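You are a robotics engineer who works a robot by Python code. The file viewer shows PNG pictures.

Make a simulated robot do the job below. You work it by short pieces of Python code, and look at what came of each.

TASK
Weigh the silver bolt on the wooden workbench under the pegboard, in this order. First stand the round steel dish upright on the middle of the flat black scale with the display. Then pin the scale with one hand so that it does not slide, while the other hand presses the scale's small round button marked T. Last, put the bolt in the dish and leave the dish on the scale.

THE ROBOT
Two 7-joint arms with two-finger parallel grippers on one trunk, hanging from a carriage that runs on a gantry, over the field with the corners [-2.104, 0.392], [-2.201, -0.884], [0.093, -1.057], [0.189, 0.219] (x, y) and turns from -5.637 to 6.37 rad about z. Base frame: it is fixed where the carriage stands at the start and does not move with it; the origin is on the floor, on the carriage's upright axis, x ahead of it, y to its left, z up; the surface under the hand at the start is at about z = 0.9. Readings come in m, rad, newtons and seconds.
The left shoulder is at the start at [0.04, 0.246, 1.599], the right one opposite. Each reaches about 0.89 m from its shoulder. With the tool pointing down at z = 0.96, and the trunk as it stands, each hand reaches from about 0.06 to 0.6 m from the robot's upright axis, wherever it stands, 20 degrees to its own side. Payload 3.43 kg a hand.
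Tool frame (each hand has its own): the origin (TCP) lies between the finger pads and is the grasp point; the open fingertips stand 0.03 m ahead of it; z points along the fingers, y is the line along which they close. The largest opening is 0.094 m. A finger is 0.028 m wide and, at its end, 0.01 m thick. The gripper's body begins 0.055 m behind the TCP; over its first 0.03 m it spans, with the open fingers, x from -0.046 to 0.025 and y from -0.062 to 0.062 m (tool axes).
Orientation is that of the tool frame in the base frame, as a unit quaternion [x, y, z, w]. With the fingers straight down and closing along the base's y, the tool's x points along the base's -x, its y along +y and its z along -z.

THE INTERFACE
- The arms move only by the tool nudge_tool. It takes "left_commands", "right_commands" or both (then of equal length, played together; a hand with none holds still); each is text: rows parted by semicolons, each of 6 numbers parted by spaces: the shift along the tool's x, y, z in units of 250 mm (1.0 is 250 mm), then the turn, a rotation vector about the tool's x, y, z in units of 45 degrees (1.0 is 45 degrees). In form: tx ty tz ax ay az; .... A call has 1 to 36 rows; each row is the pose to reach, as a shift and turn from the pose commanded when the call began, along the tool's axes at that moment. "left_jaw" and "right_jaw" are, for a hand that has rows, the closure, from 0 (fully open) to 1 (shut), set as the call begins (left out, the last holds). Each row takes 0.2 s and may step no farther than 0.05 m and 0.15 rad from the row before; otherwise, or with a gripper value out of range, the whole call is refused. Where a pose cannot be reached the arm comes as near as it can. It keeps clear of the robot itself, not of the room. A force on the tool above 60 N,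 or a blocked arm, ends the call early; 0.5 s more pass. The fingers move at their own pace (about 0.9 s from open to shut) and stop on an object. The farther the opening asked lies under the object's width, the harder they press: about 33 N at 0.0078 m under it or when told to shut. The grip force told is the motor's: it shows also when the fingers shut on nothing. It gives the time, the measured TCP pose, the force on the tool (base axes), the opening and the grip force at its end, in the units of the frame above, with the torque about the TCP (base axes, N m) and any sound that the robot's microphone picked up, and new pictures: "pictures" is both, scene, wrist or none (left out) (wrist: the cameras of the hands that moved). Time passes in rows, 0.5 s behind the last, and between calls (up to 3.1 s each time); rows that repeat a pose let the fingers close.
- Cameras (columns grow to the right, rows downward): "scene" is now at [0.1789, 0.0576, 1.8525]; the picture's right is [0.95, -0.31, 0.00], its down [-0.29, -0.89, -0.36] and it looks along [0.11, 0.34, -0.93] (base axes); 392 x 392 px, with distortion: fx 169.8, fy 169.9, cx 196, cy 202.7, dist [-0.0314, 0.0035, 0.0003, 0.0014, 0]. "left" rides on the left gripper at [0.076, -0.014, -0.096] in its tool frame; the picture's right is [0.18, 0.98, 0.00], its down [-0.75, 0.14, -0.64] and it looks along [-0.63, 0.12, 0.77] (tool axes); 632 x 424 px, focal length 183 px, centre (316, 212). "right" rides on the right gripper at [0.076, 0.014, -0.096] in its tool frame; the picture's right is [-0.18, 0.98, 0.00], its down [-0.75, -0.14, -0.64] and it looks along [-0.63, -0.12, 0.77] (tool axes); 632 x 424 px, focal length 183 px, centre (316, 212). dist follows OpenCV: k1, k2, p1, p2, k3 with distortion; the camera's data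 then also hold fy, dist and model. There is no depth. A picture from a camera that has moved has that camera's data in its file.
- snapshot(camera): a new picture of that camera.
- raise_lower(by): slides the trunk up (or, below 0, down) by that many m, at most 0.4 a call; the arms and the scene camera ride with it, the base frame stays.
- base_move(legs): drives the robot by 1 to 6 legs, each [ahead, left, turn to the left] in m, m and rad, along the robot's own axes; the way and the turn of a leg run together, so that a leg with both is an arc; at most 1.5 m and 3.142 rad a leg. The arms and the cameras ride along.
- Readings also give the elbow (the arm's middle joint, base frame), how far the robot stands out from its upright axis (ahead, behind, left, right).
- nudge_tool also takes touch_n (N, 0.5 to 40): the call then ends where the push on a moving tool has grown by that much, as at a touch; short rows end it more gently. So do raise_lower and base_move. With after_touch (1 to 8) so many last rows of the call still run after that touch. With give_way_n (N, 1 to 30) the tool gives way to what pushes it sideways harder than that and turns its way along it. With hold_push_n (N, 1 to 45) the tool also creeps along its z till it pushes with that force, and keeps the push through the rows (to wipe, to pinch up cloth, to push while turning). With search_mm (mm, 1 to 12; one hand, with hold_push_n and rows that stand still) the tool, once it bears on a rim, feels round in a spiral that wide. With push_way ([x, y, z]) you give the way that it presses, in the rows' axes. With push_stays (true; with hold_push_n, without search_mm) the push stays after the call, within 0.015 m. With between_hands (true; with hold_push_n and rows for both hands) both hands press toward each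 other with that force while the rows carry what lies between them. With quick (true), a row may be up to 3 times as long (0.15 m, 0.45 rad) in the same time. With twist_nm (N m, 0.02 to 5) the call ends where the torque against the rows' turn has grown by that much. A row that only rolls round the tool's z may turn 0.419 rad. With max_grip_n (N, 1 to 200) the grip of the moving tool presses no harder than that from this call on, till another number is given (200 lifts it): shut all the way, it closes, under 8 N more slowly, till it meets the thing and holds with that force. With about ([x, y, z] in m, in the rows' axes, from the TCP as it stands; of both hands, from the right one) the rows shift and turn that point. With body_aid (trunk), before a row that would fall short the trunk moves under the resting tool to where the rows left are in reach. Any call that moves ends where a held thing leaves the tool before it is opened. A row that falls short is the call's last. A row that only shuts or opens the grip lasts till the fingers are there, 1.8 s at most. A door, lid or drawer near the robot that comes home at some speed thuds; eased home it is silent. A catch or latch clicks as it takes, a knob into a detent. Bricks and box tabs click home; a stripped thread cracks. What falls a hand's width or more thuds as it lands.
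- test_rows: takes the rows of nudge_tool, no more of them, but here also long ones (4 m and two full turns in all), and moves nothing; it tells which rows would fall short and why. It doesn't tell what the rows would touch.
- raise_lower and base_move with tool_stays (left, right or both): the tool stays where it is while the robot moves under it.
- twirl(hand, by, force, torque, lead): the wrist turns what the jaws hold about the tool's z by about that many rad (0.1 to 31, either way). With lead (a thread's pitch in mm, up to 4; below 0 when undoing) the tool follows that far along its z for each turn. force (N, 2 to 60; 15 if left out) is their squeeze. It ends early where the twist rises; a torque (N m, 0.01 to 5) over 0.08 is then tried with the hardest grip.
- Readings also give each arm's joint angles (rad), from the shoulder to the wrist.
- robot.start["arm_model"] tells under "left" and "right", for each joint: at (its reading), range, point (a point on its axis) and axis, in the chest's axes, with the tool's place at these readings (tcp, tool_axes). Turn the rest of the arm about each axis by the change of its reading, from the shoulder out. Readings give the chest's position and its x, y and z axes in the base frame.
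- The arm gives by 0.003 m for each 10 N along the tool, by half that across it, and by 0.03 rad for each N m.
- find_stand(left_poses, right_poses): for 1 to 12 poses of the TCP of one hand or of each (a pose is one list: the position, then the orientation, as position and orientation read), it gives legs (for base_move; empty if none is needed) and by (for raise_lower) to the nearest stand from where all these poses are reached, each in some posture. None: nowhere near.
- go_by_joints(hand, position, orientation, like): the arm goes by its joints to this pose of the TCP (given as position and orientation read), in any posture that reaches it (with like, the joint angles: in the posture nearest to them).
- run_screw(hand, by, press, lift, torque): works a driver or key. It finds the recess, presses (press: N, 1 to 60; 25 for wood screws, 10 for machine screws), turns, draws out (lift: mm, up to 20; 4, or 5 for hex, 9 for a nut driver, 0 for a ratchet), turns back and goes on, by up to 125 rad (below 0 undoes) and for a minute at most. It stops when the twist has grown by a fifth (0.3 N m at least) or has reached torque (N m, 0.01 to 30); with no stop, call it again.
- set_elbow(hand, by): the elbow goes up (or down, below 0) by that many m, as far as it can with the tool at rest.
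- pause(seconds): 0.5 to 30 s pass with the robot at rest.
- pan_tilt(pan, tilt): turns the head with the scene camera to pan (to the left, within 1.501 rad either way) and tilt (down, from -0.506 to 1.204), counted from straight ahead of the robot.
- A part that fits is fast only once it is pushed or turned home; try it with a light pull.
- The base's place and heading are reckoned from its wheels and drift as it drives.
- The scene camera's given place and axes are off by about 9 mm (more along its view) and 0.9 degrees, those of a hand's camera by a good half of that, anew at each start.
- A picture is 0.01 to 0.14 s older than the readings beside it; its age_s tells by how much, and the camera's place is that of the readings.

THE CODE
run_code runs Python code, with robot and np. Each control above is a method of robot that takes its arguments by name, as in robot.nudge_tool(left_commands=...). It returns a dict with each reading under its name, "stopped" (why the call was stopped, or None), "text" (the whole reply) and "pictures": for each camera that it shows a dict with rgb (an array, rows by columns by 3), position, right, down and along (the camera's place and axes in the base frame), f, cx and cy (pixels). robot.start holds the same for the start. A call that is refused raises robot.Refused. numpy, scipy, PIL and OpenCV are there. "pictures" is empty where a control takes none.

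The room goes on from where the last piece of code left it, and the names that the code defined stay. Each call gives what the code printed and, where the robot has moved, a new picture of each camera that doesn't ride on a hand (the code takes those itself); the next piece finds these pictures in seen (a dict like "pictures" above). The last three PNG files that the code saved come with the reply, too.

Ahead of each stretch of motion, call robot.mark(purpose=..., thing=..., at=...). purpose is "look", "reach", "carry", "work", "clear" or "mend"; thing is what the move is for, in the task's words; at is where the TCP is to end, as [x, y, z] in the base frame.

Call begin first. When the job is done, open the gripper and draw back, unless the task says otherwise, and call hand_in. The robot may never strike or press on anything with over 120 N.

Request:
begin()

```text
The code runs in /workdir/runs/start0.
t: 0.0
left_position: [0.2516, 0.3004, 1.1334]
left_orientation: [0.0, 1.0, 0.001, 0.0]
left_contact_force: [0.5, 0.5, 0.6]
left_torque: [0.01, -0.05, -0.02]
left_width: 0.094
left_grasp_force: 0.0
left_joint angles: [-0.518, -0.068, 0.162, 2.271, 0.127, -1.749, -0.3]
left_elbow: [-0.0989, 0.2283, 1.2889]
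right_position: [0.457, 0.0792, 1.2374]
right_orientation: [0.0, 1.0, 0.0, -0.001]
right_contact_force: [0.3, 0.2, -0.1]
right_torque: [0.01, 0.03, 0.02]
right_width: 0.0941
right_grasp_force: 0.2
right_joint angles: [0.485, -0.209, -0.81, 1.466, 0.529, -2.004, 0.323]
right_elbow: [0.2128, -0.1533, 1.3182]
trunk travel left (down, up): [-0.752, 0.029]
robot x, y, heading: [-0.0031, -0.0033, 0.005]
stands out: [0.506, 0.17, 0.362, 0.314]
chest position: [-0.0006, -0.0001, 1.5985]
chest axes: [[1.0, 0.0, 0.0], [0.0, 1.0, 0.0], [0.0, 0.0, 1.0]]
head pan, tilt: [1.253, 1.201]
at 0 s; pictures: scene
```

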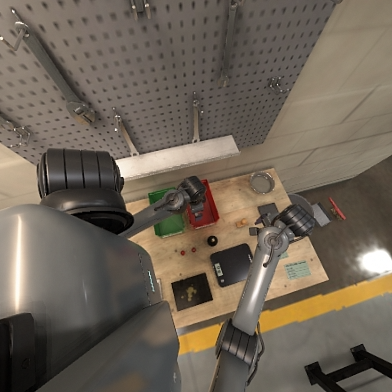

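```python
import numpy as np, cv2, json
from PIL import Image
print(robot.start.keys())
for k,v in robot.start.items():
    if k not in ('pictures','text'): print(k, v)
p = robot.start['pictures']['scene']
print({k:v for k,v in p.items() if k!='rgb'})
def save(rgb,name,scale=1,crop=None):
    im = Image.fromarray(np.asarray(rgb).astype(np.uint8))
    if crop: im = im.crop(crop)
    im = im.resize((int(im.width*scale),int(im.height*scale)),Image.LANCZOS)
    im.save(name)
save(p['rgb'],'scene0.png',5,(130,150,350,330))
L=robot.snapshot(camera='left'); R=robot.snapshot(camera='right')
print(L.keys())
save(L['pictures']['left']['rgb'],'l0.png',2)
save(R['pictures']['right']['rgb'],'r0.png',2)
```

```text
dict_keys(['stopped', 'text', 't', 'left_position', 'left_orientation', 'left_contact_force', 'left_torque', 'left_width', 'left_grasp_force', 'left_joint angles', 'left_elbow', 'right_position', 'right_orientation', 'right_contact_force', 'right_torque', 'right_width', 'right_grasp_force', 'right_joint angles', 'right_elbow', 'trunk travel left (down, up)', 'robot x, y, heading', 'stands out', 'chest position', 'chest axes', 'head pan, tilt', 'pictures', 'arm_model'])
stopped None
t 0.0
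left_position [0.2516, 0.3004, 1.1334]
left_orientation [0.0, 1.0, 0.001, 0.0]
left_contact_force [0.5, 0.5, 0.6]
left_torque [0.01, -0.05, -0.02]
left_width 0.094
left_grasp_force 0.0
left_joint angles [-0.518, -0.068, 0.162, 2.271, 0.127, -1.749, -0.3]
left_elbow [-0.0989, 0.2283, 1.2889]
right_position [0.457, 0.0792, 1.2374]
right_orientation [0.0, 1.0, 0.0, -0.001]
right_contact_force [0.3, 0.2, -0.1]
right_torque [0.01, 0.03, 0.02]
right_width 0.0941
right_grasp_force 0.2
right_joint angles [0.485, -0.209, -0.81, 1.466, 0.529, -2.004, 0.323]
right_elbow [0.2128, -0.1533, 1.3182]
trunk travel left (down, up) [-0.752, 0.029]
robot x, y, heading [-0.0031, -0.0033, 0.005]
stands out [0.506, 0.17, 0.362, 0.314]
chest position [-0.0006, -0.0001, 1.5985]
chest axes [[1.0, 0.0, 0.0], [0.0, 1.0, 0.0], [0.0, 0.0, 1.0]]
head pan, tilt [1.253, 1.201]
arm_model {'left': {'at': [-0.51906, -0.0672, 0.16249, 2.27015, 0.12793, -1.74917, -0.3002], 'range': [[-1.15192, 2.96706], [-0.40143, 2.56563], [-2.56563, 2.56563], [0.03491, 2.51327], [-1.46608, 1.46608], [-2.00713, 2.00713], [-3.00197, 3.00197]], 'point': [[0.04, 0.1732, 0.0], [0.04, 0.2462, 0.0], [-0.0103, 0.2393, -0.088], [-0.1011, 0.2285, -0.3091], [0.1788, 0.2773, -0.2901], [0.2523, 0.3, -0.2762], [0.2523, 0.3, -0.3312]], 'axis': [[0.0, -1.0, 0.0], [0.8683, 0.0, -0.496], [0.4949, 0.0672, 0.8663], [0.1733, -0.9846, -0.0227], [-0.1694, -0.0525, 0.9841], [0.2956, -0.9553, 0.0], [0.0, 0.0, 1.0]], 'slides': [False, False, False, False, False, False, False], 'tcp': [0.2523, 0.3, -0.4662], 'tool_axes': [[-1.0, 0.0, 0.0], [0.0, 1.0, 0.0], [0.0, 0.0, -1.0]]}, 'right': {'at': [0.48555, -0.21014, -0.81036, 1.46555, 0.52814, -2.00294, 0.32289], 'range': [[-1.15192, 2.96706], [-0.40143, 2.56563], [-2.56563, 2.56563], [0.03491, 2.51327],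 [-1.46608, 1.46608], [-2.00713, 2.00713], [-3.00197, 3.00197]], 'point': [[0.04, -0.1732, 0.0], [0.04, -0.2462, 0.0], [0.0864, -0.225, -0.0879], [0.2115, -0.1534, -0.2788], [0.3892, 0.0565, -0.2047], [0.4565, 0.079, -0.172], [0.4565, 0.079, -0.227]], 'axis': [[0.0, -1.0, 0.0], [-0.8844, 0.0, -0.4667], [0.4564, 0.2086, -0.865], [0.7079, -0.674, 0.211], [0.3973, 0.133, -0.908], [0.3173, -0.9483, -0.0001], [0.0002, 0.0001, -1.0]], 'slides': [False, False, False, False, False, False, False], 'tcp': [0.4565, 0.079, -0.362], 'tool_axes': [[-1.0, 0.0, -0.0002], [0.0, 1.0, 0.0001], [0.0002, 0.0001, -1.0]]}}
{'position': array([0.1789, 0.0576, 1.8525]), 'right': array([ 0.95  , -0.3123,  0.    ]), 'down': array([-0.2911, -0.8854, -0.3624]), 'along': array([ 0.1132,  0.3442, -0.932 ]), 'f': 169.8, 'cx': 196.0, 'cy': 202.7, 'fy': 169.9, 'dist': array([-0.0314,  0.0035,  0.0003,  0.0014,  0.    ]), 'model': 'radial', 'age_s': 0.039}
dict_keys(['stopped', 'text', 'taken', 'pictures'])
at 0 s; pictures: scene0.png, l0.png, r0.png
```

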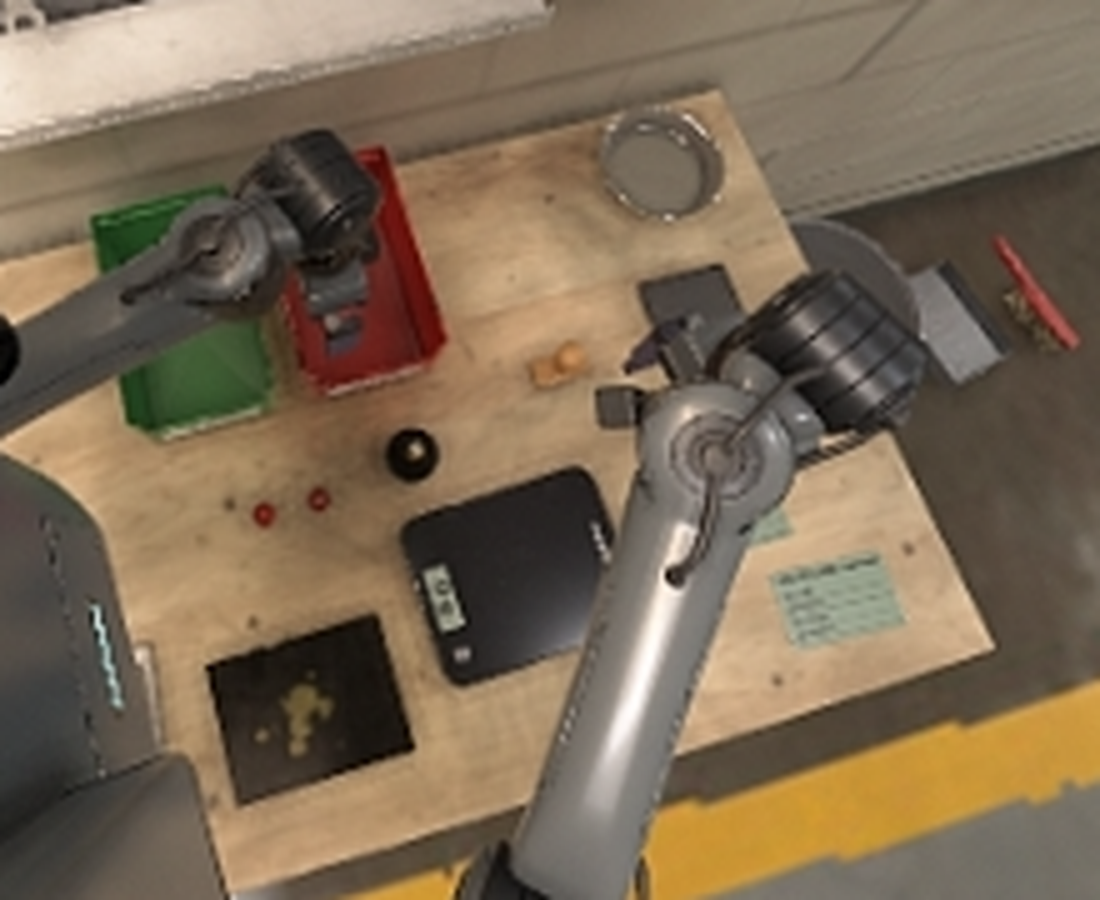

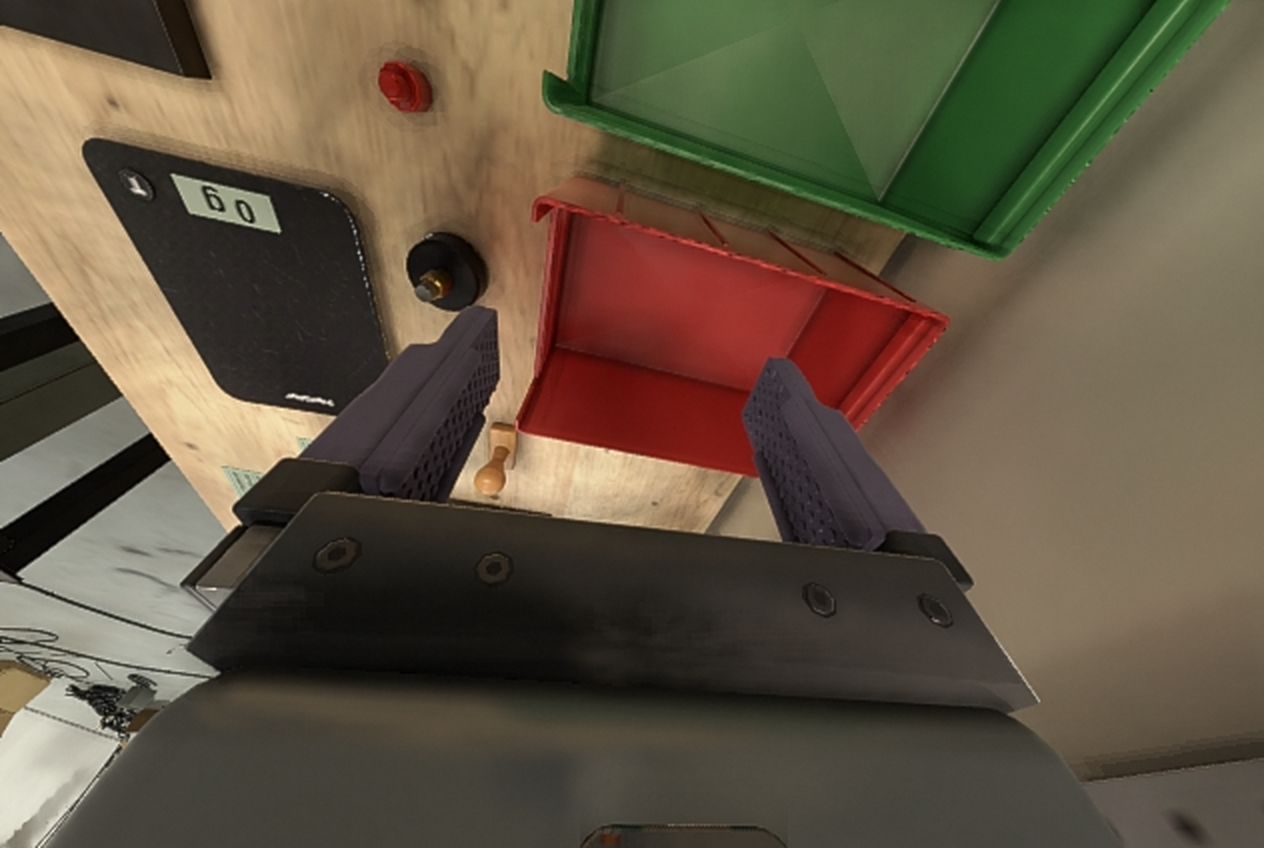

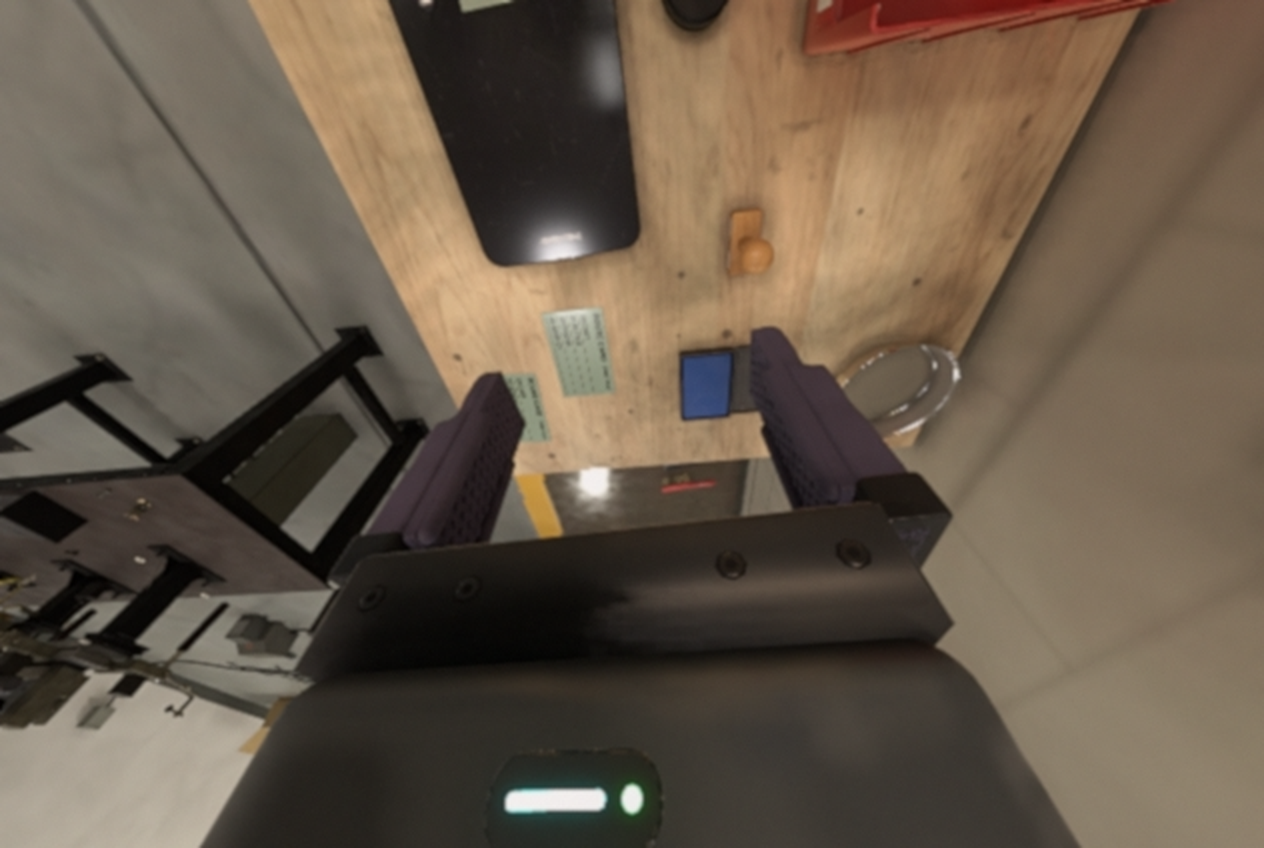

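```python
from scipy.spatial.transform import Rotation as Rot
S0=p; L0=L['pictures']['left']; R0=R['pictures']['right']
for P in (L0,R0): print({k:v for k,v in P.items() if k!='rgb'})
def ray(P,u,v):
    fx=P['f']; fy=P.get('fy',fx)
    if 'dist' in P and P['dist'] is not None:
        K=np.array([[fx,0,P['cx']],[0,fy,P['cy']],[0,0,1.]])
        x,y=cv2.undistortPoints(np.array([[[u,v]]],float),K,np.array(P['dist'],float))[0,0]
    else:
        x=(u-P['cx'])/fx; y=(v-P['cy'])/fy
    d=x*np.array(P['right'])+y*np.array(P['down'])+np.array(P['along'])
    return np.array(P['position'],float), d/np.linalg.norm(d)
def onz(P,u,v,z):
    o,d=ray(P,u,v); return o+d*(z-o[2])/d[2]
def proj(P,X):
    X=np.array(X,float)-np.array(P['position'])
    c=np.array([X@np.array(P['right']),X@np.array(P['down']),X@np.array(P['along'])])
    fx=P['f']; fy=P.get('fy',fx)
    K=np.array([[fx,0,P['cx']],[0,fy,P['cy']],[0,0,1.]])
    dist=np.array(P['dist'],float) if P.get('dist') is not None else np.zeros(5)
    return cv2.projectPoints(c.reshape(1,3),np.zeros(3),np.zeros(3),K,dist)[0][0,0]
def tri(obs):
    A=np.zeros((3,3));b=np.zeros(3)
    rs=[ray(*o) for o in obs]
    for o,d in rs:
        M=np.eye(3)-np.outer(d,d);A+=M;b+=M@o
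    X=np.linalg.solve(A,b)
    return X,[round(float(np.linalg.norm(np.cross(X-o,d))),4) for o,d in rs]
save(L0['rgb'],'a.png',6,(30,20,260,220))
save(S0['rgb'],'b.png',10,(150,210,270,320))
save(R0['rgb'],'c.png',6,(320,80,500,240))
```

```text
{'position': array([0.1773, 0.2858, 1.2293]), 'right': array([-1.850e-01,  9.827e-01, -2.000e-04]), 'down': array([0.7538, 0.142 , 0.6415]), 'along': array([ 0.6305,  0.1186, -0.7671]), 'f': 182.9, 'cx': 316.0, 'cy': 212.0, 'age_s': 0.026}
{'position': array([0.3802, 0.0939, 1.3341]), 'right': array([1.847e-01, 9.828e-01, 7.000e-04]), 'down': array([ 0.7541, -0.1422,  0.6411]), 'along': array([ 0.6302, -0.118 , -0.7674]), 'f': 182.9, 'cx': 316.0, 'cy': 212.0, 'age_s': 0.029}
at 0 s; pictures: a.png, b.png, c.png
```

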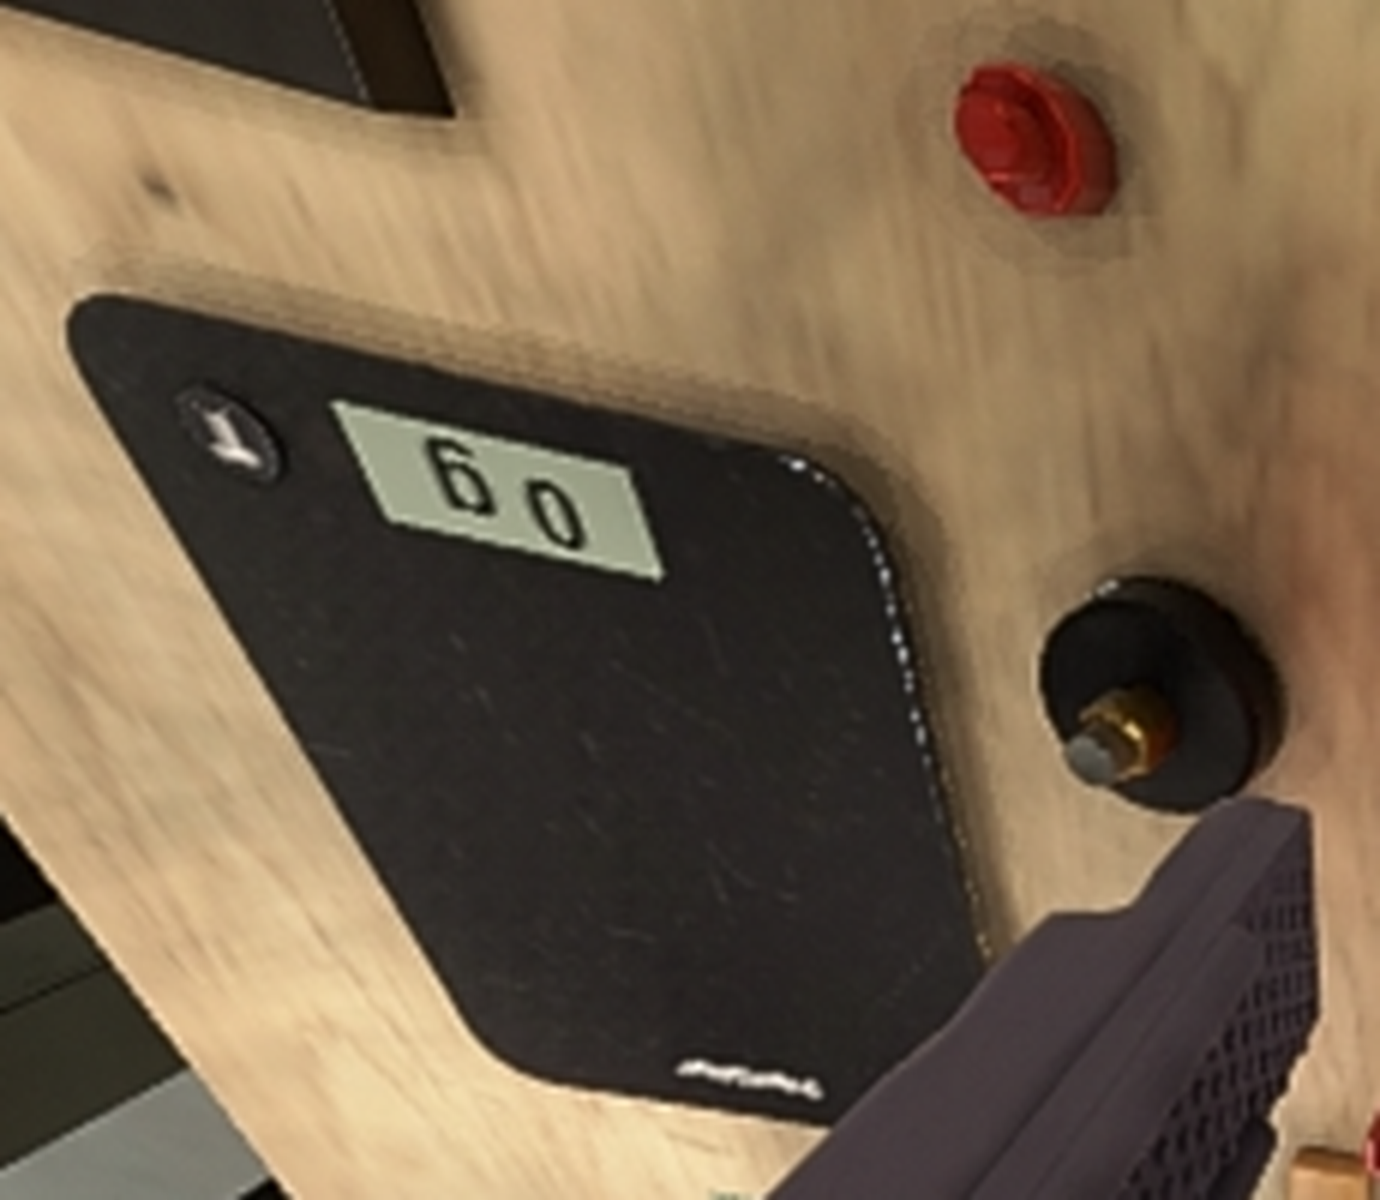

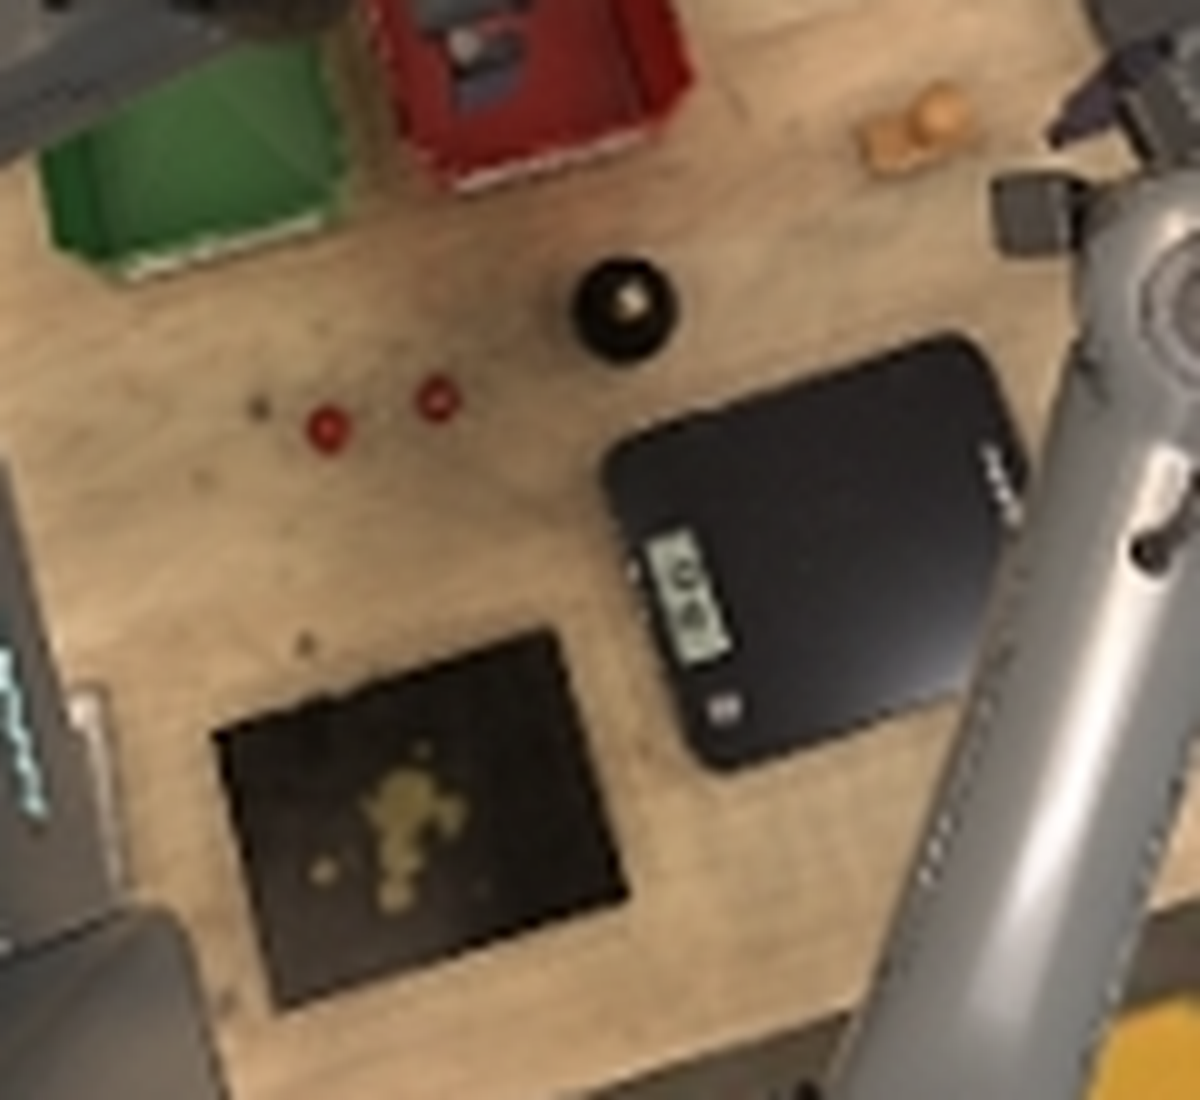

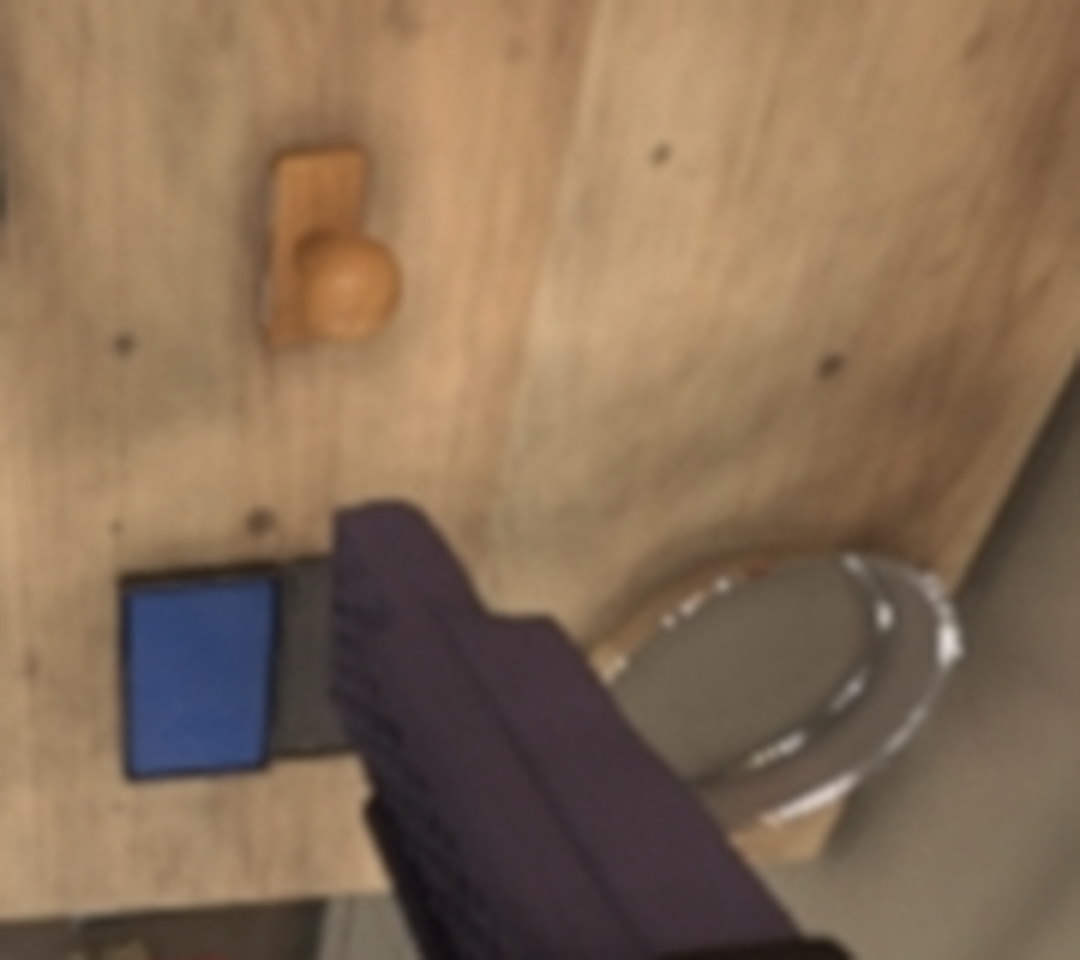

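```python
def Lc(x,y): return (L0,30+x/6-0.5,20+y/6-0.5)
def Sc(x,y): return (S0,150+x/10-0.5,210+y/10-0.5)
def Rc(x,y): return (R0,320+x/6-0.5,80+y/6-0.5)
print('button',tri([Lc(228,435),Sc(725,708)]))
print('disp corner',tri([Lc(333,403),Sc(688,665)]),tri([Lc(662,580),Sc(692,530)]))
print('stud',tri([Lc(1092,757),Sc(630,297)]))
print('red',tri([Lc(995,125),Sc(438,398)]))
print('knot',tri([Lc(157,187),Sc(645,748)]))
print('stamp',tri([Rc(350,287),Sc(940,112),(L0,489/2,481/2)]))
print('logo',tri([Lc(750,1078),Sc(1000,485),(R0,561/2,239/2)]))
for n,(u,v) in dict(bolt_head=Sc(85,705)[1:],bolt_end=Sc(118,890)[1:],dish=(130+662/5,150+162/5),benchcorner=(130+722/5,150+88/5),benchcorner2=(130+995/5,150+648/5),benchfront=(130+230/5,150+893/5), benchback=(130,150+262/5)).items():
    print(n,onz(S0,u,v,0.9), onz(S0,u,v,0.93))
save(S0['rgb'],'a.png',16,(140,260,190,320))
save(S0['rgb'],'b.png',16,(235,155,290,210))
save(S0['rgb'],'c.png',3)
```

```text
button (array([ 0.27807103, -0.03579997,  0.93713216]), [0.0055, 0.0055])
disp corner (array([ 0.2678788 , -0.01178216,  0.93440022]), [0.0056, 0.0056]) (array([0.29265959, 0.04701493, 0.93614313]), [0.0054, 0.0054])
stud (array([0.2987657 , 0.16243393, 0.97643836]), [0.0046, 0.0046])
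red (array([0.19056759, 0.15016996, 0.94909265]), [0.004, 0.004])
knot (array([ 0.23582399, -0.04177112,  0.91842202]), [0.0051, 0.0051])
stamp (array([0.49516389, 0.19540358, 0.97238818]), [0.0065, 0.0097, 0.0038])
logo (array([0.45473849, 0.01129909, 0.93373993]), [0.0072, 0.0081, 0.0053])
bolt_head [-0.02497734  0.06509829  0.9       ] [-0.018556    0.06486212  0.93      ]
bolt_end [-0.02993399 -0.02266096  0.9       ] [-0.02335654 -0.02013305  0.93      ]
dish [0.73739075 0.40913574 0.9       ] [0.71980049 0.39806375 0.93      ]
benchcorner [0.86278246 0.48388858 0.9       ] [0.84124286 0.47046217 0.93      ]
benchcorner2 [ 0.81824385 -0.21516372  0.9       ] [ 0.79810704 -0.20657274  0.93      ]
benchfront [ 0.00437955 -0.16797764  0.9       ] [ 0.00987625 -0.16087283  0.93      ]
benchback [-0.08485313  0.53621266  0.9       ] [-0.07654595  0.52113824  0.93      ]
at 0 s; pictures: a.png, b.png, c.png
```

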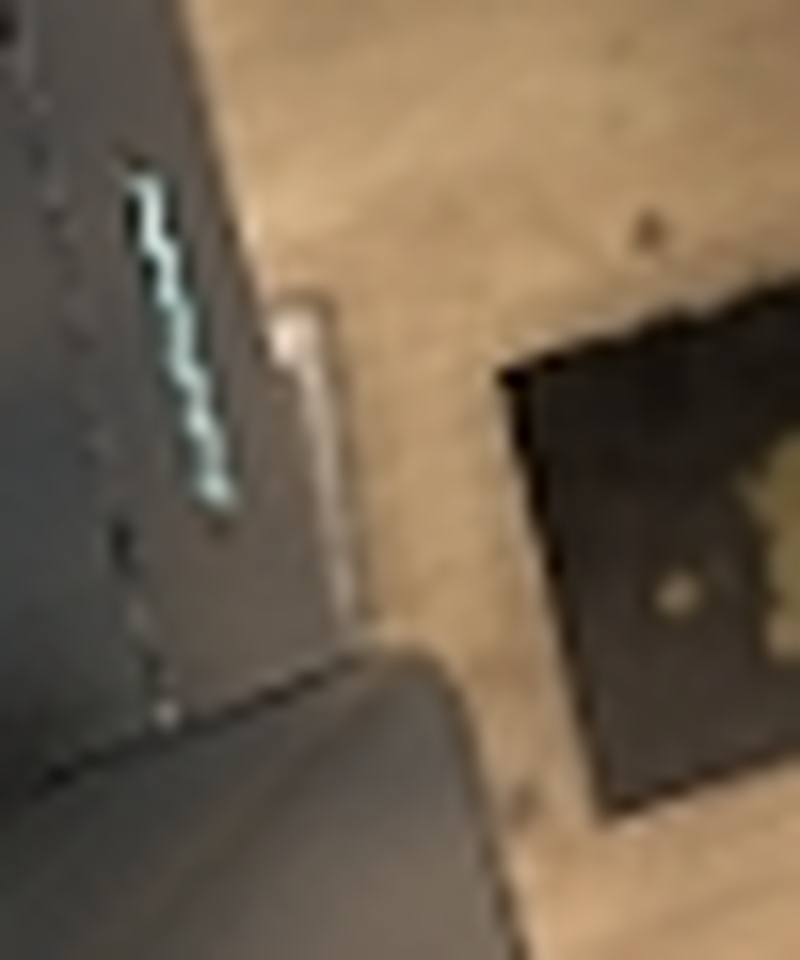

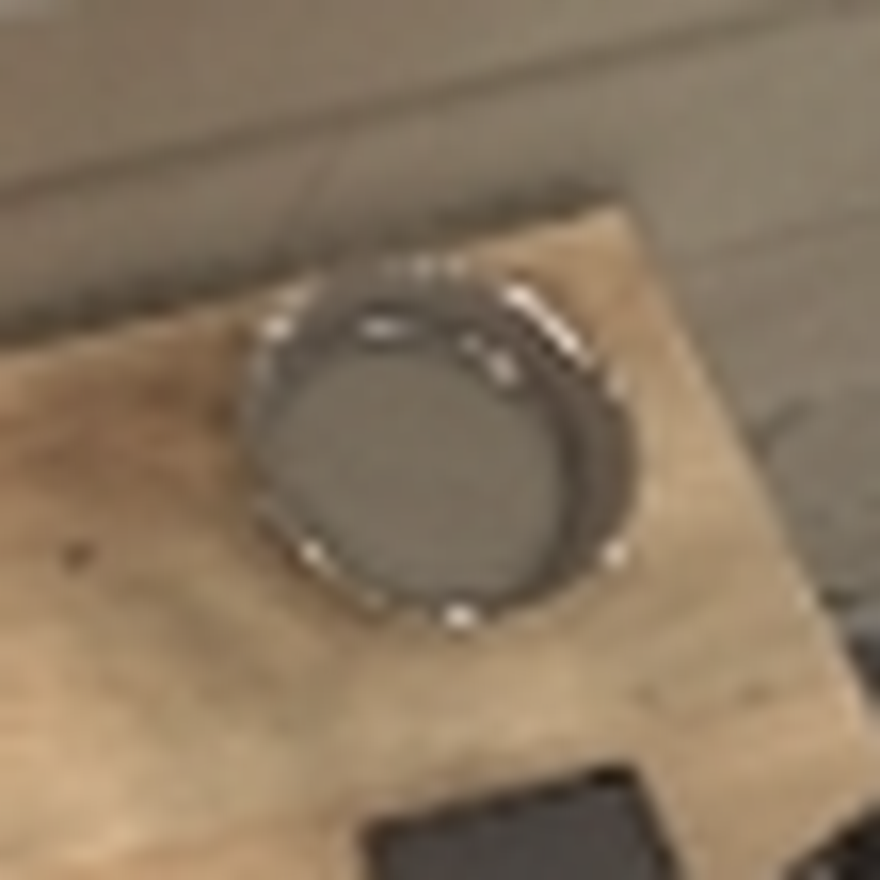

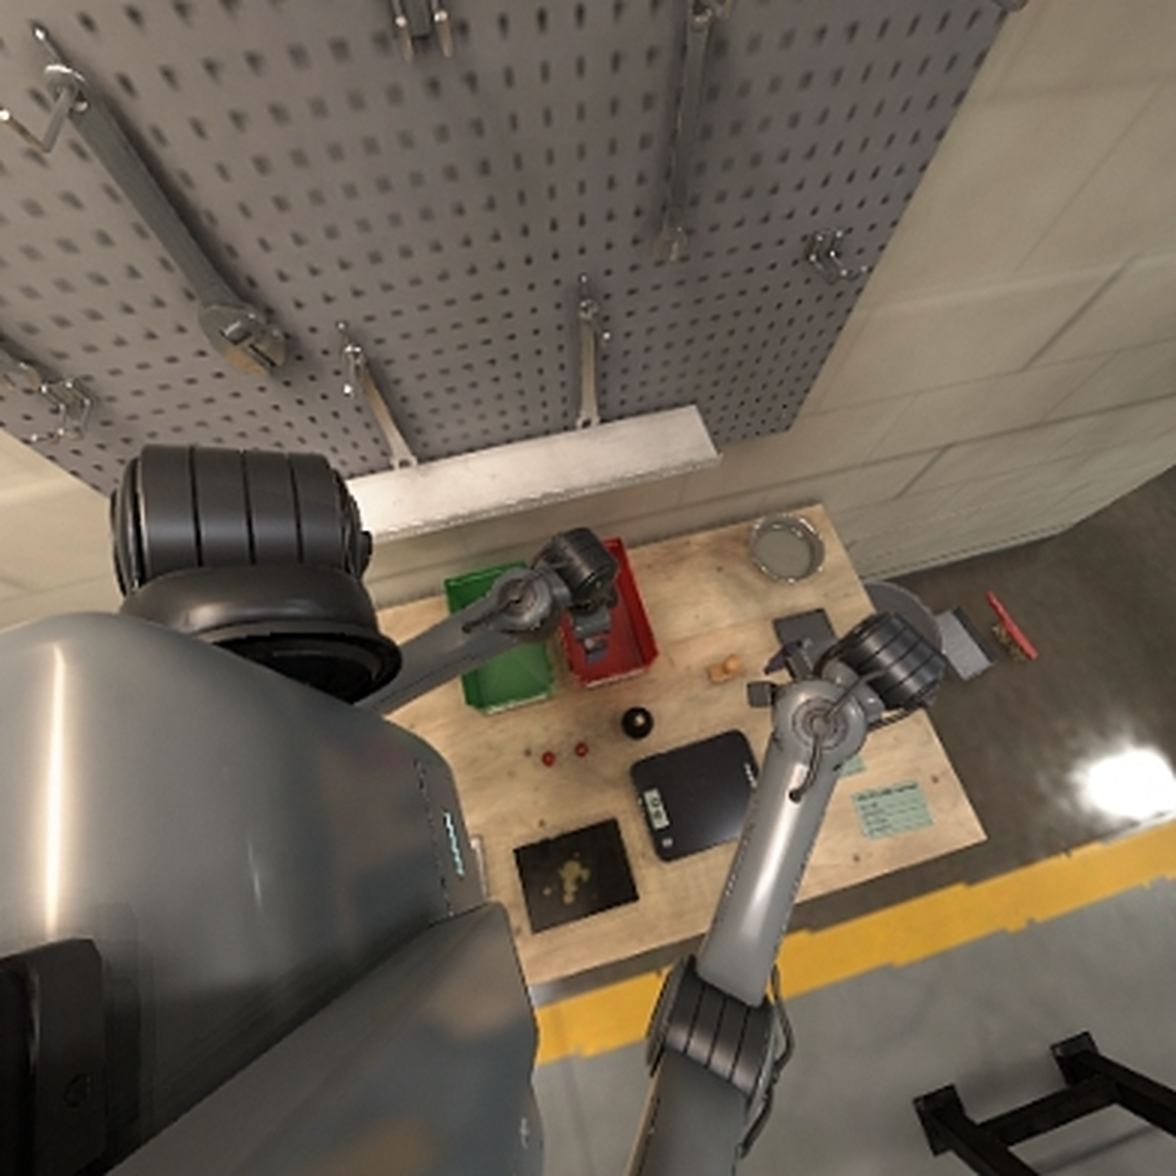

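```python
def onplane(P,u,v,p0,n):
    o,d=ray(P,u,v); return o+d*((np.array(p0)-o)@n)/(d@n)
nw=np.array([0.0756,1,0]);nw/=np.linalg.norm(nw)
for n,(u,v) in dict(shelf_back_r=(695,406),shelf_back_l=(350,480),peg_corner=(795,430),hook=(825,235),wr=(585,425)).items():
    print(n,onplane(S0,u/3,v/3,[0.863,0.484,0.9],nw))
zs=onplane(S0,695/3,406/3,[0.863,0.484,0.9],nw)[2]
print('shelf front',onz(S0,719/3,455/3,zs),onz(S0,360/3,535/3,zs))
# bench features from right cam
for n,(u,v) in dict(corner=Rc(812,858)[1:],k1=Rc(830,366)[1:],k2=Rc(660,153)[1:],k3=(457/2,357/2)).items():
    print(n,onz(R0,u,v,0.9))
print('S k1',onz(S0,235+77/16-.5,155+555/16-.5,0.9),'S k3',onz(S0,130+777/5-.5,150+680/5-.5,0.9),onz(S0,130+909/5-.5,150+548/5-.5,0.9))
print('knot L',onz(*Lc(157,187),0.9),'S',onz(*Sc(645,748),0.9))
def fitc(pts):
    pts=np.array(pts)[:,:2]
    A=np.c_[2*pts,np.ones(len(pts))];b=(pts**2).sum(1)
    s=np.linalg.lstsq(A,b,rcond=None)[0];r=np.sqrt(s[2]+s[0]**2+s[1]**2)
    return s[:2].round(4),round(r,4),round(float(np.std(np.linalg.norm(pts-s[:2],axis=1))),4)
rimS=[(275,325),(430,265),(520,295),(570,345),(638,460),(615,552),(460,615),(312,550),(243,420)]
rimR=[(950,640),(930,580),(850,555),(760,565),(680,590),(620,640),(900,740),(820,798),(775,818)]
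for z in (0.92,0.93,0.94,0.95):
    print(z,fitc([onz(S0,235+u/16-.5,155+v/16-.5,z) for u,v in rimS]),fitc([onz(*Rc(u,v),z) for u,v in rimR]))
down=[0,1,0,0]
for q in ([0,1,0,0],list((Rot.from_euler('z',90,degrees=True)*Rot.from_quat(down)).as_quat()),list((Rot.from_euler('z',-90,degrees=True)*Rot.from_quat(down)).as_quat())):
    print(robot.find_stand(left_poses=[[0.67,0.38,0.94]+q,[0.67,0.38,1.05]+q])['text'])
    print(robot.find_stand(right_poses=[[0.67,0.38,0.94]+q,[0.67,0.38,1.05]+q])['text'])
```

```text
shelf_back_r [0.48837123 0.51232193 1.28550371]
shelf_back_l [-6.42321771e-04  5.49291360e-01  1.27620849e+00]
peg_corner [0.68238393 0.49765458 1.18256984]
hook [0.58615081 0.5049298  1.50827199]
wr [0.32791274 0.5244526  1.2904766 ]
shelf front [0.48642523 0.4234102  1.28550371] [0.00244982 0.45297556 1.28550371]
corner [0.86402519 0.46246459 0.9       ]
k1 [0.58440554 0.39243083 0.9       ]
k2 [0.49562361 0.31249446 0.9       ]
k3 [ 0.57819144 -0.18177983  0.9       ]
S k1 [0.57862432 0.41090687 0.9       ] S k3 [ 0.58441747 -0.16420473  0.9       ] [ 0.78372021 -0.09522631  0.9       ]
knot L [ 0.23386227 -0.06146976  0.9       ] S [ 0.24214391 -0.04318576  0.9       ]
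0.92 (array([0.7249, 0.4062]), np.float64(0.0759), 0.002) (array([0.7352, 0.3881]), np.float64(0.0811), 0.0016)
0.93 (array([0.719 , 0.4025]), np.float64(0.0751), 0.002) (array([0.7266, 0.381 ]), np.float64(0.0791), 0.0015)
0.94 (array([0.7131, 0.3987]), np.float64(0.0742), 0.002) (array([0.718 , 0.3739]), np.float64(0.0772), 0.0015)
0.95 (array([0.7073, 0.395 ]), np.float64(0.0734), 0.002) (array([0.7095, 0.3668]), np.float64(0.0752), 0.0015)
legs: [[0.15, 0.075, 0.0]]
by: -0.2
legs: [[0.075, 0.075, 0.0], [0.0, 0.0, 1.047]]
by: -0.3
legs: [[0.15, 0.075, 0.0]]
by: -0.2
legs: [[0.185, 0.1643, 0.0], [0.0, 0.0, 0.524]]
by: -0.3
legs: [[0.15, 0.075, 0.0]]
by: -0.2
legs: [[0.185, 0.1643, 0.0], [0.0, 0.0, 0.524]]
by: -0.3
at 0 s; pictures: scene
```

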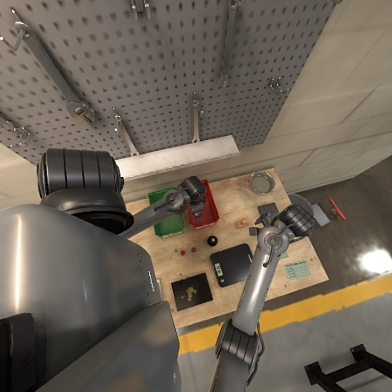

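```python
from scipy.spatial.transform import Slerp
from scipy.interpolate import PchipInterpolator, CubicSpline
DOWN=Rot.from_quat([0,1,0,0])
def yaw(d): return Rot.from_euler('z',d,degrees=True)*DOWN
st=dict(robot.start)
def upd(r):
    global st
    st={**st,**{k:v for k,v in r.items() if k not in('pictures',)}}
    return r
def pose(h): return np.array(st[h+'_position'],float), Rot.from_quat(st[h+'_orientation'])
def dense(h,wps,start=None):
    p0,r0=start or pose(h)
    P=[p0]+[np.array(w[0],float) for w in wps]; Rr=[r0]+[w[1] for w in wps]
    d=[0]
    for i in range(1,len(P)):
        d.append(d[-1]+max(np.linalg.norm(P[i]-P[i-1]),(Rr[i]*Rr[i-1].inv()).magnitude()/3,1e-4))
    d=np.array(d)/d[-1]
    fp=PchipInterpolator(d,np.array(P)) if len(P)>2 else (lambda s: P[0]+np.outer(s,P[1]-P[0]))
    fr=Slerp(d,Rot.concatenate(Rr))
    return fp,fr,p0,r0
def ease(n):
    t=np.arange(1,n+1)/n
    return np.clip(0.5*t+0.5*(0.5-0.5*np.cos(np.pi*t)),0,1)
def mk(h,wps,n,start=None,lin=False):
    fp,fr,p0,r0=dense(h,wps,start); s=np.arange(1,n+1)/n if lin else ease(n)
    Ps=fp(s); Rs=fr(s)
    rows=np.c_[r0.inv().apply(Ps-p0)/0.25,(r0.inv()*Rs).as_rotvec()/(np.pi/4)]
    dp=np.linalg.norm(np.diff(np.vstack([p0,Ps]),axis=0),axis=1).max()
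    Ra=Rot.concatenate([r0,Rs]); dr=(Ra[1:]*Ra[:-1].inv()).magnitude().max()
    return rows,dp,dr
def txt(rows): return '; '.join(' '.join('%.5f'%x for x in r) for r in rows)
def plan(left=None,right=None,step=0.04,rstep=0.125,nmin=2,hold=0,lin=False):
    for n in range(nmin,37):
        out={};ok=True
        for h,w in(('left',left),('right',right)):
            if w:
                rows,dp,dr=mk(h,w,n,lin=lin)
                if dp>step or dr>rstep: ok=False
                out[h+'_commands']=txt(np.vstack([rows]+[rows[-1:]]*hold))
        if ok: return out
    raise Exception('too long')
def show(r):
    for k in r:
        if k in('stopped','t','robot x, y, heading','chest position','stands out') or any(k.endswith(s) for s in('position','orientation','force','width','elbow','torque','angles')) or 'sound' in k or 'heard' in k: print(k,r[k])
def go(left=None,right=None,step=0.04,rstep=0.125,nmin=2,hold=0,lin=False,**kw):
    r=upd(robot.nudge_tool(**plan(left,right,step,rstep,nmin,hold,lin),**kw)); print(r['text']); return r
sh=np.array([0.165,0,0])
dc=np.array([0.715,0.378,0]); phi=np.radians(220)
g=dc+0.075*np.array([np.cos(phi),np.sin(phi),0])
print(g)
t=robot.test_rows(**plan(left=[(g-sh+[0,0,1.06],yaw(-50)),(g-sh+[0,0,0.94],yaw(-50))],right=[([0.33,-0.22,1.15],yaw(45))]))
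print(t['text'])
# scale outline
zS=0.917
for n,c in dict(btn=Lc(228,435),d1=Lc(333,403),d2=Lc(625,467),d3=Lc(662,580),d4=Lc(388,518),f1=Lc(140,297),f2=Lc(760,445),r1=Lc(80,365),r2=Lc(470,1020),b1=Lc(570,1085),b2=Lc(820,1125),l1=Lc(885,560),l2=Lc(975,930),logo=Lc(750,1078)).items(): print(n,onz(*c,zS).round(4))
for n,(u,v) in dict(r1=(392,0),r2=(482,245),b1=(510,266),b2=(620,249),l1=(638,225),l2=(614,0),logo=(561,239)).items(): print('R',n,onz(R0,u/2-.25,v/2-.25,zS).round(4))
```

```text
[0.65754667 0.32979093 0.        ]
left hand would fall short: row 1, 2, 3, 4, 5, 6, 7, 8, 9 (row 1: the arm would meet the robot's body; short by 0.024 m and 0.052 rad; another posture of the arm reaches the last pose; with body_aid the robot looks for a place from which the rows are in reach)
right hand would fall short: row 2, 3, 4, 5, 6, 7, 8, 9, 10, 11, 12, 13 (row 2: the arm would meet the robot's body; short by 0.019 m and 0.052 rad; another posture of the arm reaches the last pose; with body_aid the robot looks for a place from which the rows are in reach)
btn [ 0.2791 -0.0586  0.917 ]
d1 [ 0.2673 -0.03    0.917 ]
d2 [0.2688 0.032  0.917 ]
d3 [0.2944 0.0303 0.917 ]
d4 [ 0.2917 -0.031   0.917 ]
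f1 [ 0.253  -0.0605  0.917 ]
f2 [0.2577 0.066  0.917 ]
r1 [ 0.2699 -0.0831  0.917 ]
r2 [ 0.4536 -0.0898  0.917 ]
b1 [ 0.4773 -0.0696  0.917 ]
b2 [0.4804 0.011  0.917 ]
l1 [0.2788 0.0882 0.917 ]
l2 [0.3863 0.0853 0.917 ]
logo [ 0.4623 -0.0062  0.917 ]
R r1 [ 0.2791 -0.0714  0.917 ]
R r2 [ 0.4512 -0.0805  0.917 ]
R b1 [ 0.4766 -0.0599  0.917 ]
R b2 [0.4819 0.0616 0.917 ]
R l1 [0.463  0.0843 0.917 ]
R l2 [0.31   0.0932 0.917 ]
R logo [0.461  0.0031 0.917 ]
at 0 s; pictures: scene
```

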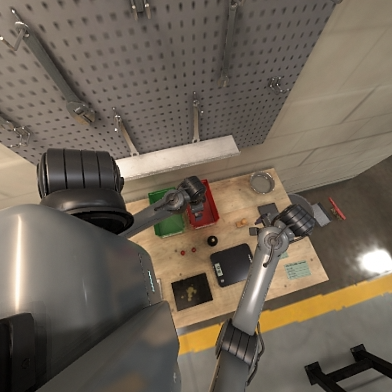

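```python
def T(label,**k):
    try: print(label,'->',robot.test_rows(**plan(**k))['text'])
    except Exception as e: print(label,'EXC',e)
for y in (0,-50,40,110):
    T(f'L yaw{y}',left=[(g-sh+[0,0,1.06],yaw(y)),(g-sh+[0,0,0.94],yaw(y))])
for y in (0,45,90):
    T(f'R yaw{y}',right=[([0.33,-0.22,1.15],yaw(y))])
    T(f'R far yaw{y}',right=[([0.42,-0.22,1.15],yaw(y))])
```

```text
L yaw0 -> left hand would fall short: row 1, 2, 3, 4, 5, 6, 7, 8, 9, 10 (row 1: the arm would meet the robot's body; short by 0.022 m and 0.0 rad; another posture of the arm reaches the last pose; with body_aid the robot looks for a place from which the rows are in reach)
L yaw-50 -> left hand would fall short: row 1, 2, 3, 4, 5, 6, 7, 8, 9 (row 1: the arm would meet the robot's body; short by 0.024 m and 0.052 rad; another posture of the arm reaches the last pose; with body_aid the robot looks for a place from which the rows are in reach)
L yaw40 -> left hand would fall short: row 1, 2, 3, 4, 5, 6, 7, 8, 9 (row 1: the arm would meet the robot's body; short by 0.022 m and 0.035 rad; another posture of the arm reaches the last pose; with body_aid the robot looks for a place from which the rows are in reach)
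L yaw110 -> left hand would fall short: row 1, 2, 3, 4, 5, 6, 7, 8, 9, 10, 11, 12, 13, 14, 15, 16 (row 1: the arm would meet the robot's body; short by 0.009 m and 0.035 rad; another posture of the arm reaches the last pose; with body_aid the robot looks for a place from which the rows are in reach)
R yaw0 -> right hand would fall short: row 7, 9, 10, 11 (row 7: the arm would meet the robot's body; short by 0.018 m and 0.0 rad; another posture of the arm reaches the last pose; with body_aid the robot looks for a place from which the rows are in reach)
R far yaw0 -> right hand would fall short: row 7, 8, 9, 10 (row 7: the arm would meet the robot's body; short by 0.028 m and 0.0 rad; another posture of the arm reaches the last pose; with body_aid the robot looks for a place from which the rows are in reach)
R yaw45 -> right hand would fall short: row 1, 2, 3, 4, 5, 6, 7, 8, 9, 10, 11 (row 1: the arm would meet the robot's body; short by 0.008 m and 0.017 rad; another posture of the arm reaches the last pose; with body_aid the robot looks for a place from which the rows are in reach)
R far yaw45 -> right hand would fall short: row 2, 3, 4, 5, 6, 7, 8, 9, 10 (row 2: the arm would meet the robot's body; short by 0.026 m and 0.07 rad; another posture of the arm reaches the last pose; with body_aid the robot looks for a place from which the rows are in reach)
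R yaw90 -> right hand would fall short: row 1, 2, 3, 4, 5, 6, 7, 8, 9, 10, 11, 12, 13, 14, 15, 16, 17 (row 1: the arm would meet the robot's body; short by 0.006 m and 0.035 rad; another posture of the arm reaches the last pose; with body_aid the robot looks for a place from which the rows are in reach)
R far yaw90 -> right hand would fall short: row 1, 2, 3, 4, 5, 6, 7, 8, 9, 10, 11, 12, 13, 14, 15, 16, 17 (row 1: the arm would meet the robot's body; short by 0.005 m and 0.035 rad; another posture of the arm reaches the last pose; with body_aid the robot looks for a place from which the rows are in reach)
at 0 s; pictures: scene
```

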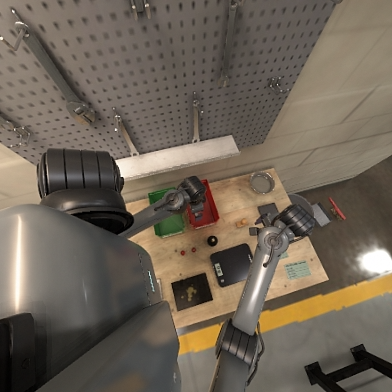

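```python
for h in ('left','right'):
    p0,r0=pose(h)
    for d in ([.03,0,0],[-.03,0,0],[0,.03,0],[0,-.03,0],[0,0,.03],[0,0,-.03],[0,0,0.0],[0,0,-.1],[.1,0,-.1]):
        T(f'{h} {d}',**{h:[(p0+d,r0)]})
    for y in(-20,20): T(f'{h} yaw {y}',**{h:[(p0,yaw(y))]})
```

```text
left [0.03, 0, 0] -> left hand would fall short: row 1, 2 (row 1: the arm would meet the robot's body; short by 0.012 m and 0.0 rad; another posture of the arm reaches the last pose; with body_aid the robot looks for a place from which the rows are in reach)
left [-0.03, 0, 0] -> every row is in reach
left [0, 0.03, 0] -> left hand would fall short: row 1, 2 (row 1: the arm would meet the robot's body; short by 0.007 m and 0.0 rad; another posture of the arm reaches the last pose; with body_aid the robot looks for a place from which the rows are in reach)
left [0, -0.03, 0] -> every row is in reach
left [0, 0, 0.03] -> left hand would fall short: row 1, 2 (row 1: the arm would meet the robot's body; short by 0.014 m and 0.0 rad; another posture of the arm reaches the last pose; with body_aid the robot looks for a place from which the rows are in reach)
left [0, 0, -0.03] -> every row is in reach
left [0, 0, 0.0] -> every row is in reach
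left [0, 0, -0.1] -> every row is in reach
left [0.1, 0, -0.1] -> every row is in reach
left yaw -20 -> every row is in reach
left yaw 20 -> every row is in reach
right [0.03, 0, 0] -> right hand would fall short: row 2 (row 2: the arm would meet the robot's body; short by 0.007 m and 0.0 rad; another posture of the arm reaches the last pose; with body_aid the robot looks for a place from which the rows are in reach)
right [-0.03, 0, 0] -> right hand would fall short: row 2 (row 2: the arm would meet the robot's body; short by 0.018 m and 0.0 rad; another posture of the arm reaches the last pose; with body_aid the robot looks for a place from which the rows are in reach)
right [0, 0.03, 0] -> right hand would fall short: row 1, 2 (row 1: the arm would meet the robot's body; short by 0.007 m and 0.0 rad; another posture of the arm reaches the last pose; with body_aid the robot looks for a place from which the rows are in reach)
right [0, -0.03, 0] -> every row is in reach
right [0, 0, 0.03] -> right hand would fall short: row 1, 2 (row 1: the arm would meet the robot's body; short by 0.009 m and 0.0 rad; another posture of the arm reaches the last pose; with body_aid the robot looks for a place from which the rows are in reach)
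right [0, 0, -0.03] -> every row is in reach
right [0, 0, 0.0] -> every row is in reach
right [0, 0, -0.1] -> right hand would fall short: row 2, 3, 4 (row 2: the arm would meet the robot's body; short by 0.019 m and 0.0 rad; another posture of the arm reaches the last pose; with body_aid the robot looks for a place from which the rows are in reach)
right [0.1, 0, -0.1] -> right hand would fall short: row 1, 2, 3, 4, 5 (row 1: the arm would meet the robot's body; short by 0.006 m and 0.0 rad; another posture of the arm reaches the last pose; with body_aid the robot looks for a place from which the rows are in reach)
right yaw -20 -> every row is in reach
right yaw 20 -> right hand would fall short: row 2, 3, 4 (row 2: the arm would meet the robot's body; short by 0.0 m and 0.14 rad; another posture of the arm reaches the last pose; with body_aid the robot looks for a place from which the rows are in reach)
at 0 s; pictures: scene
```

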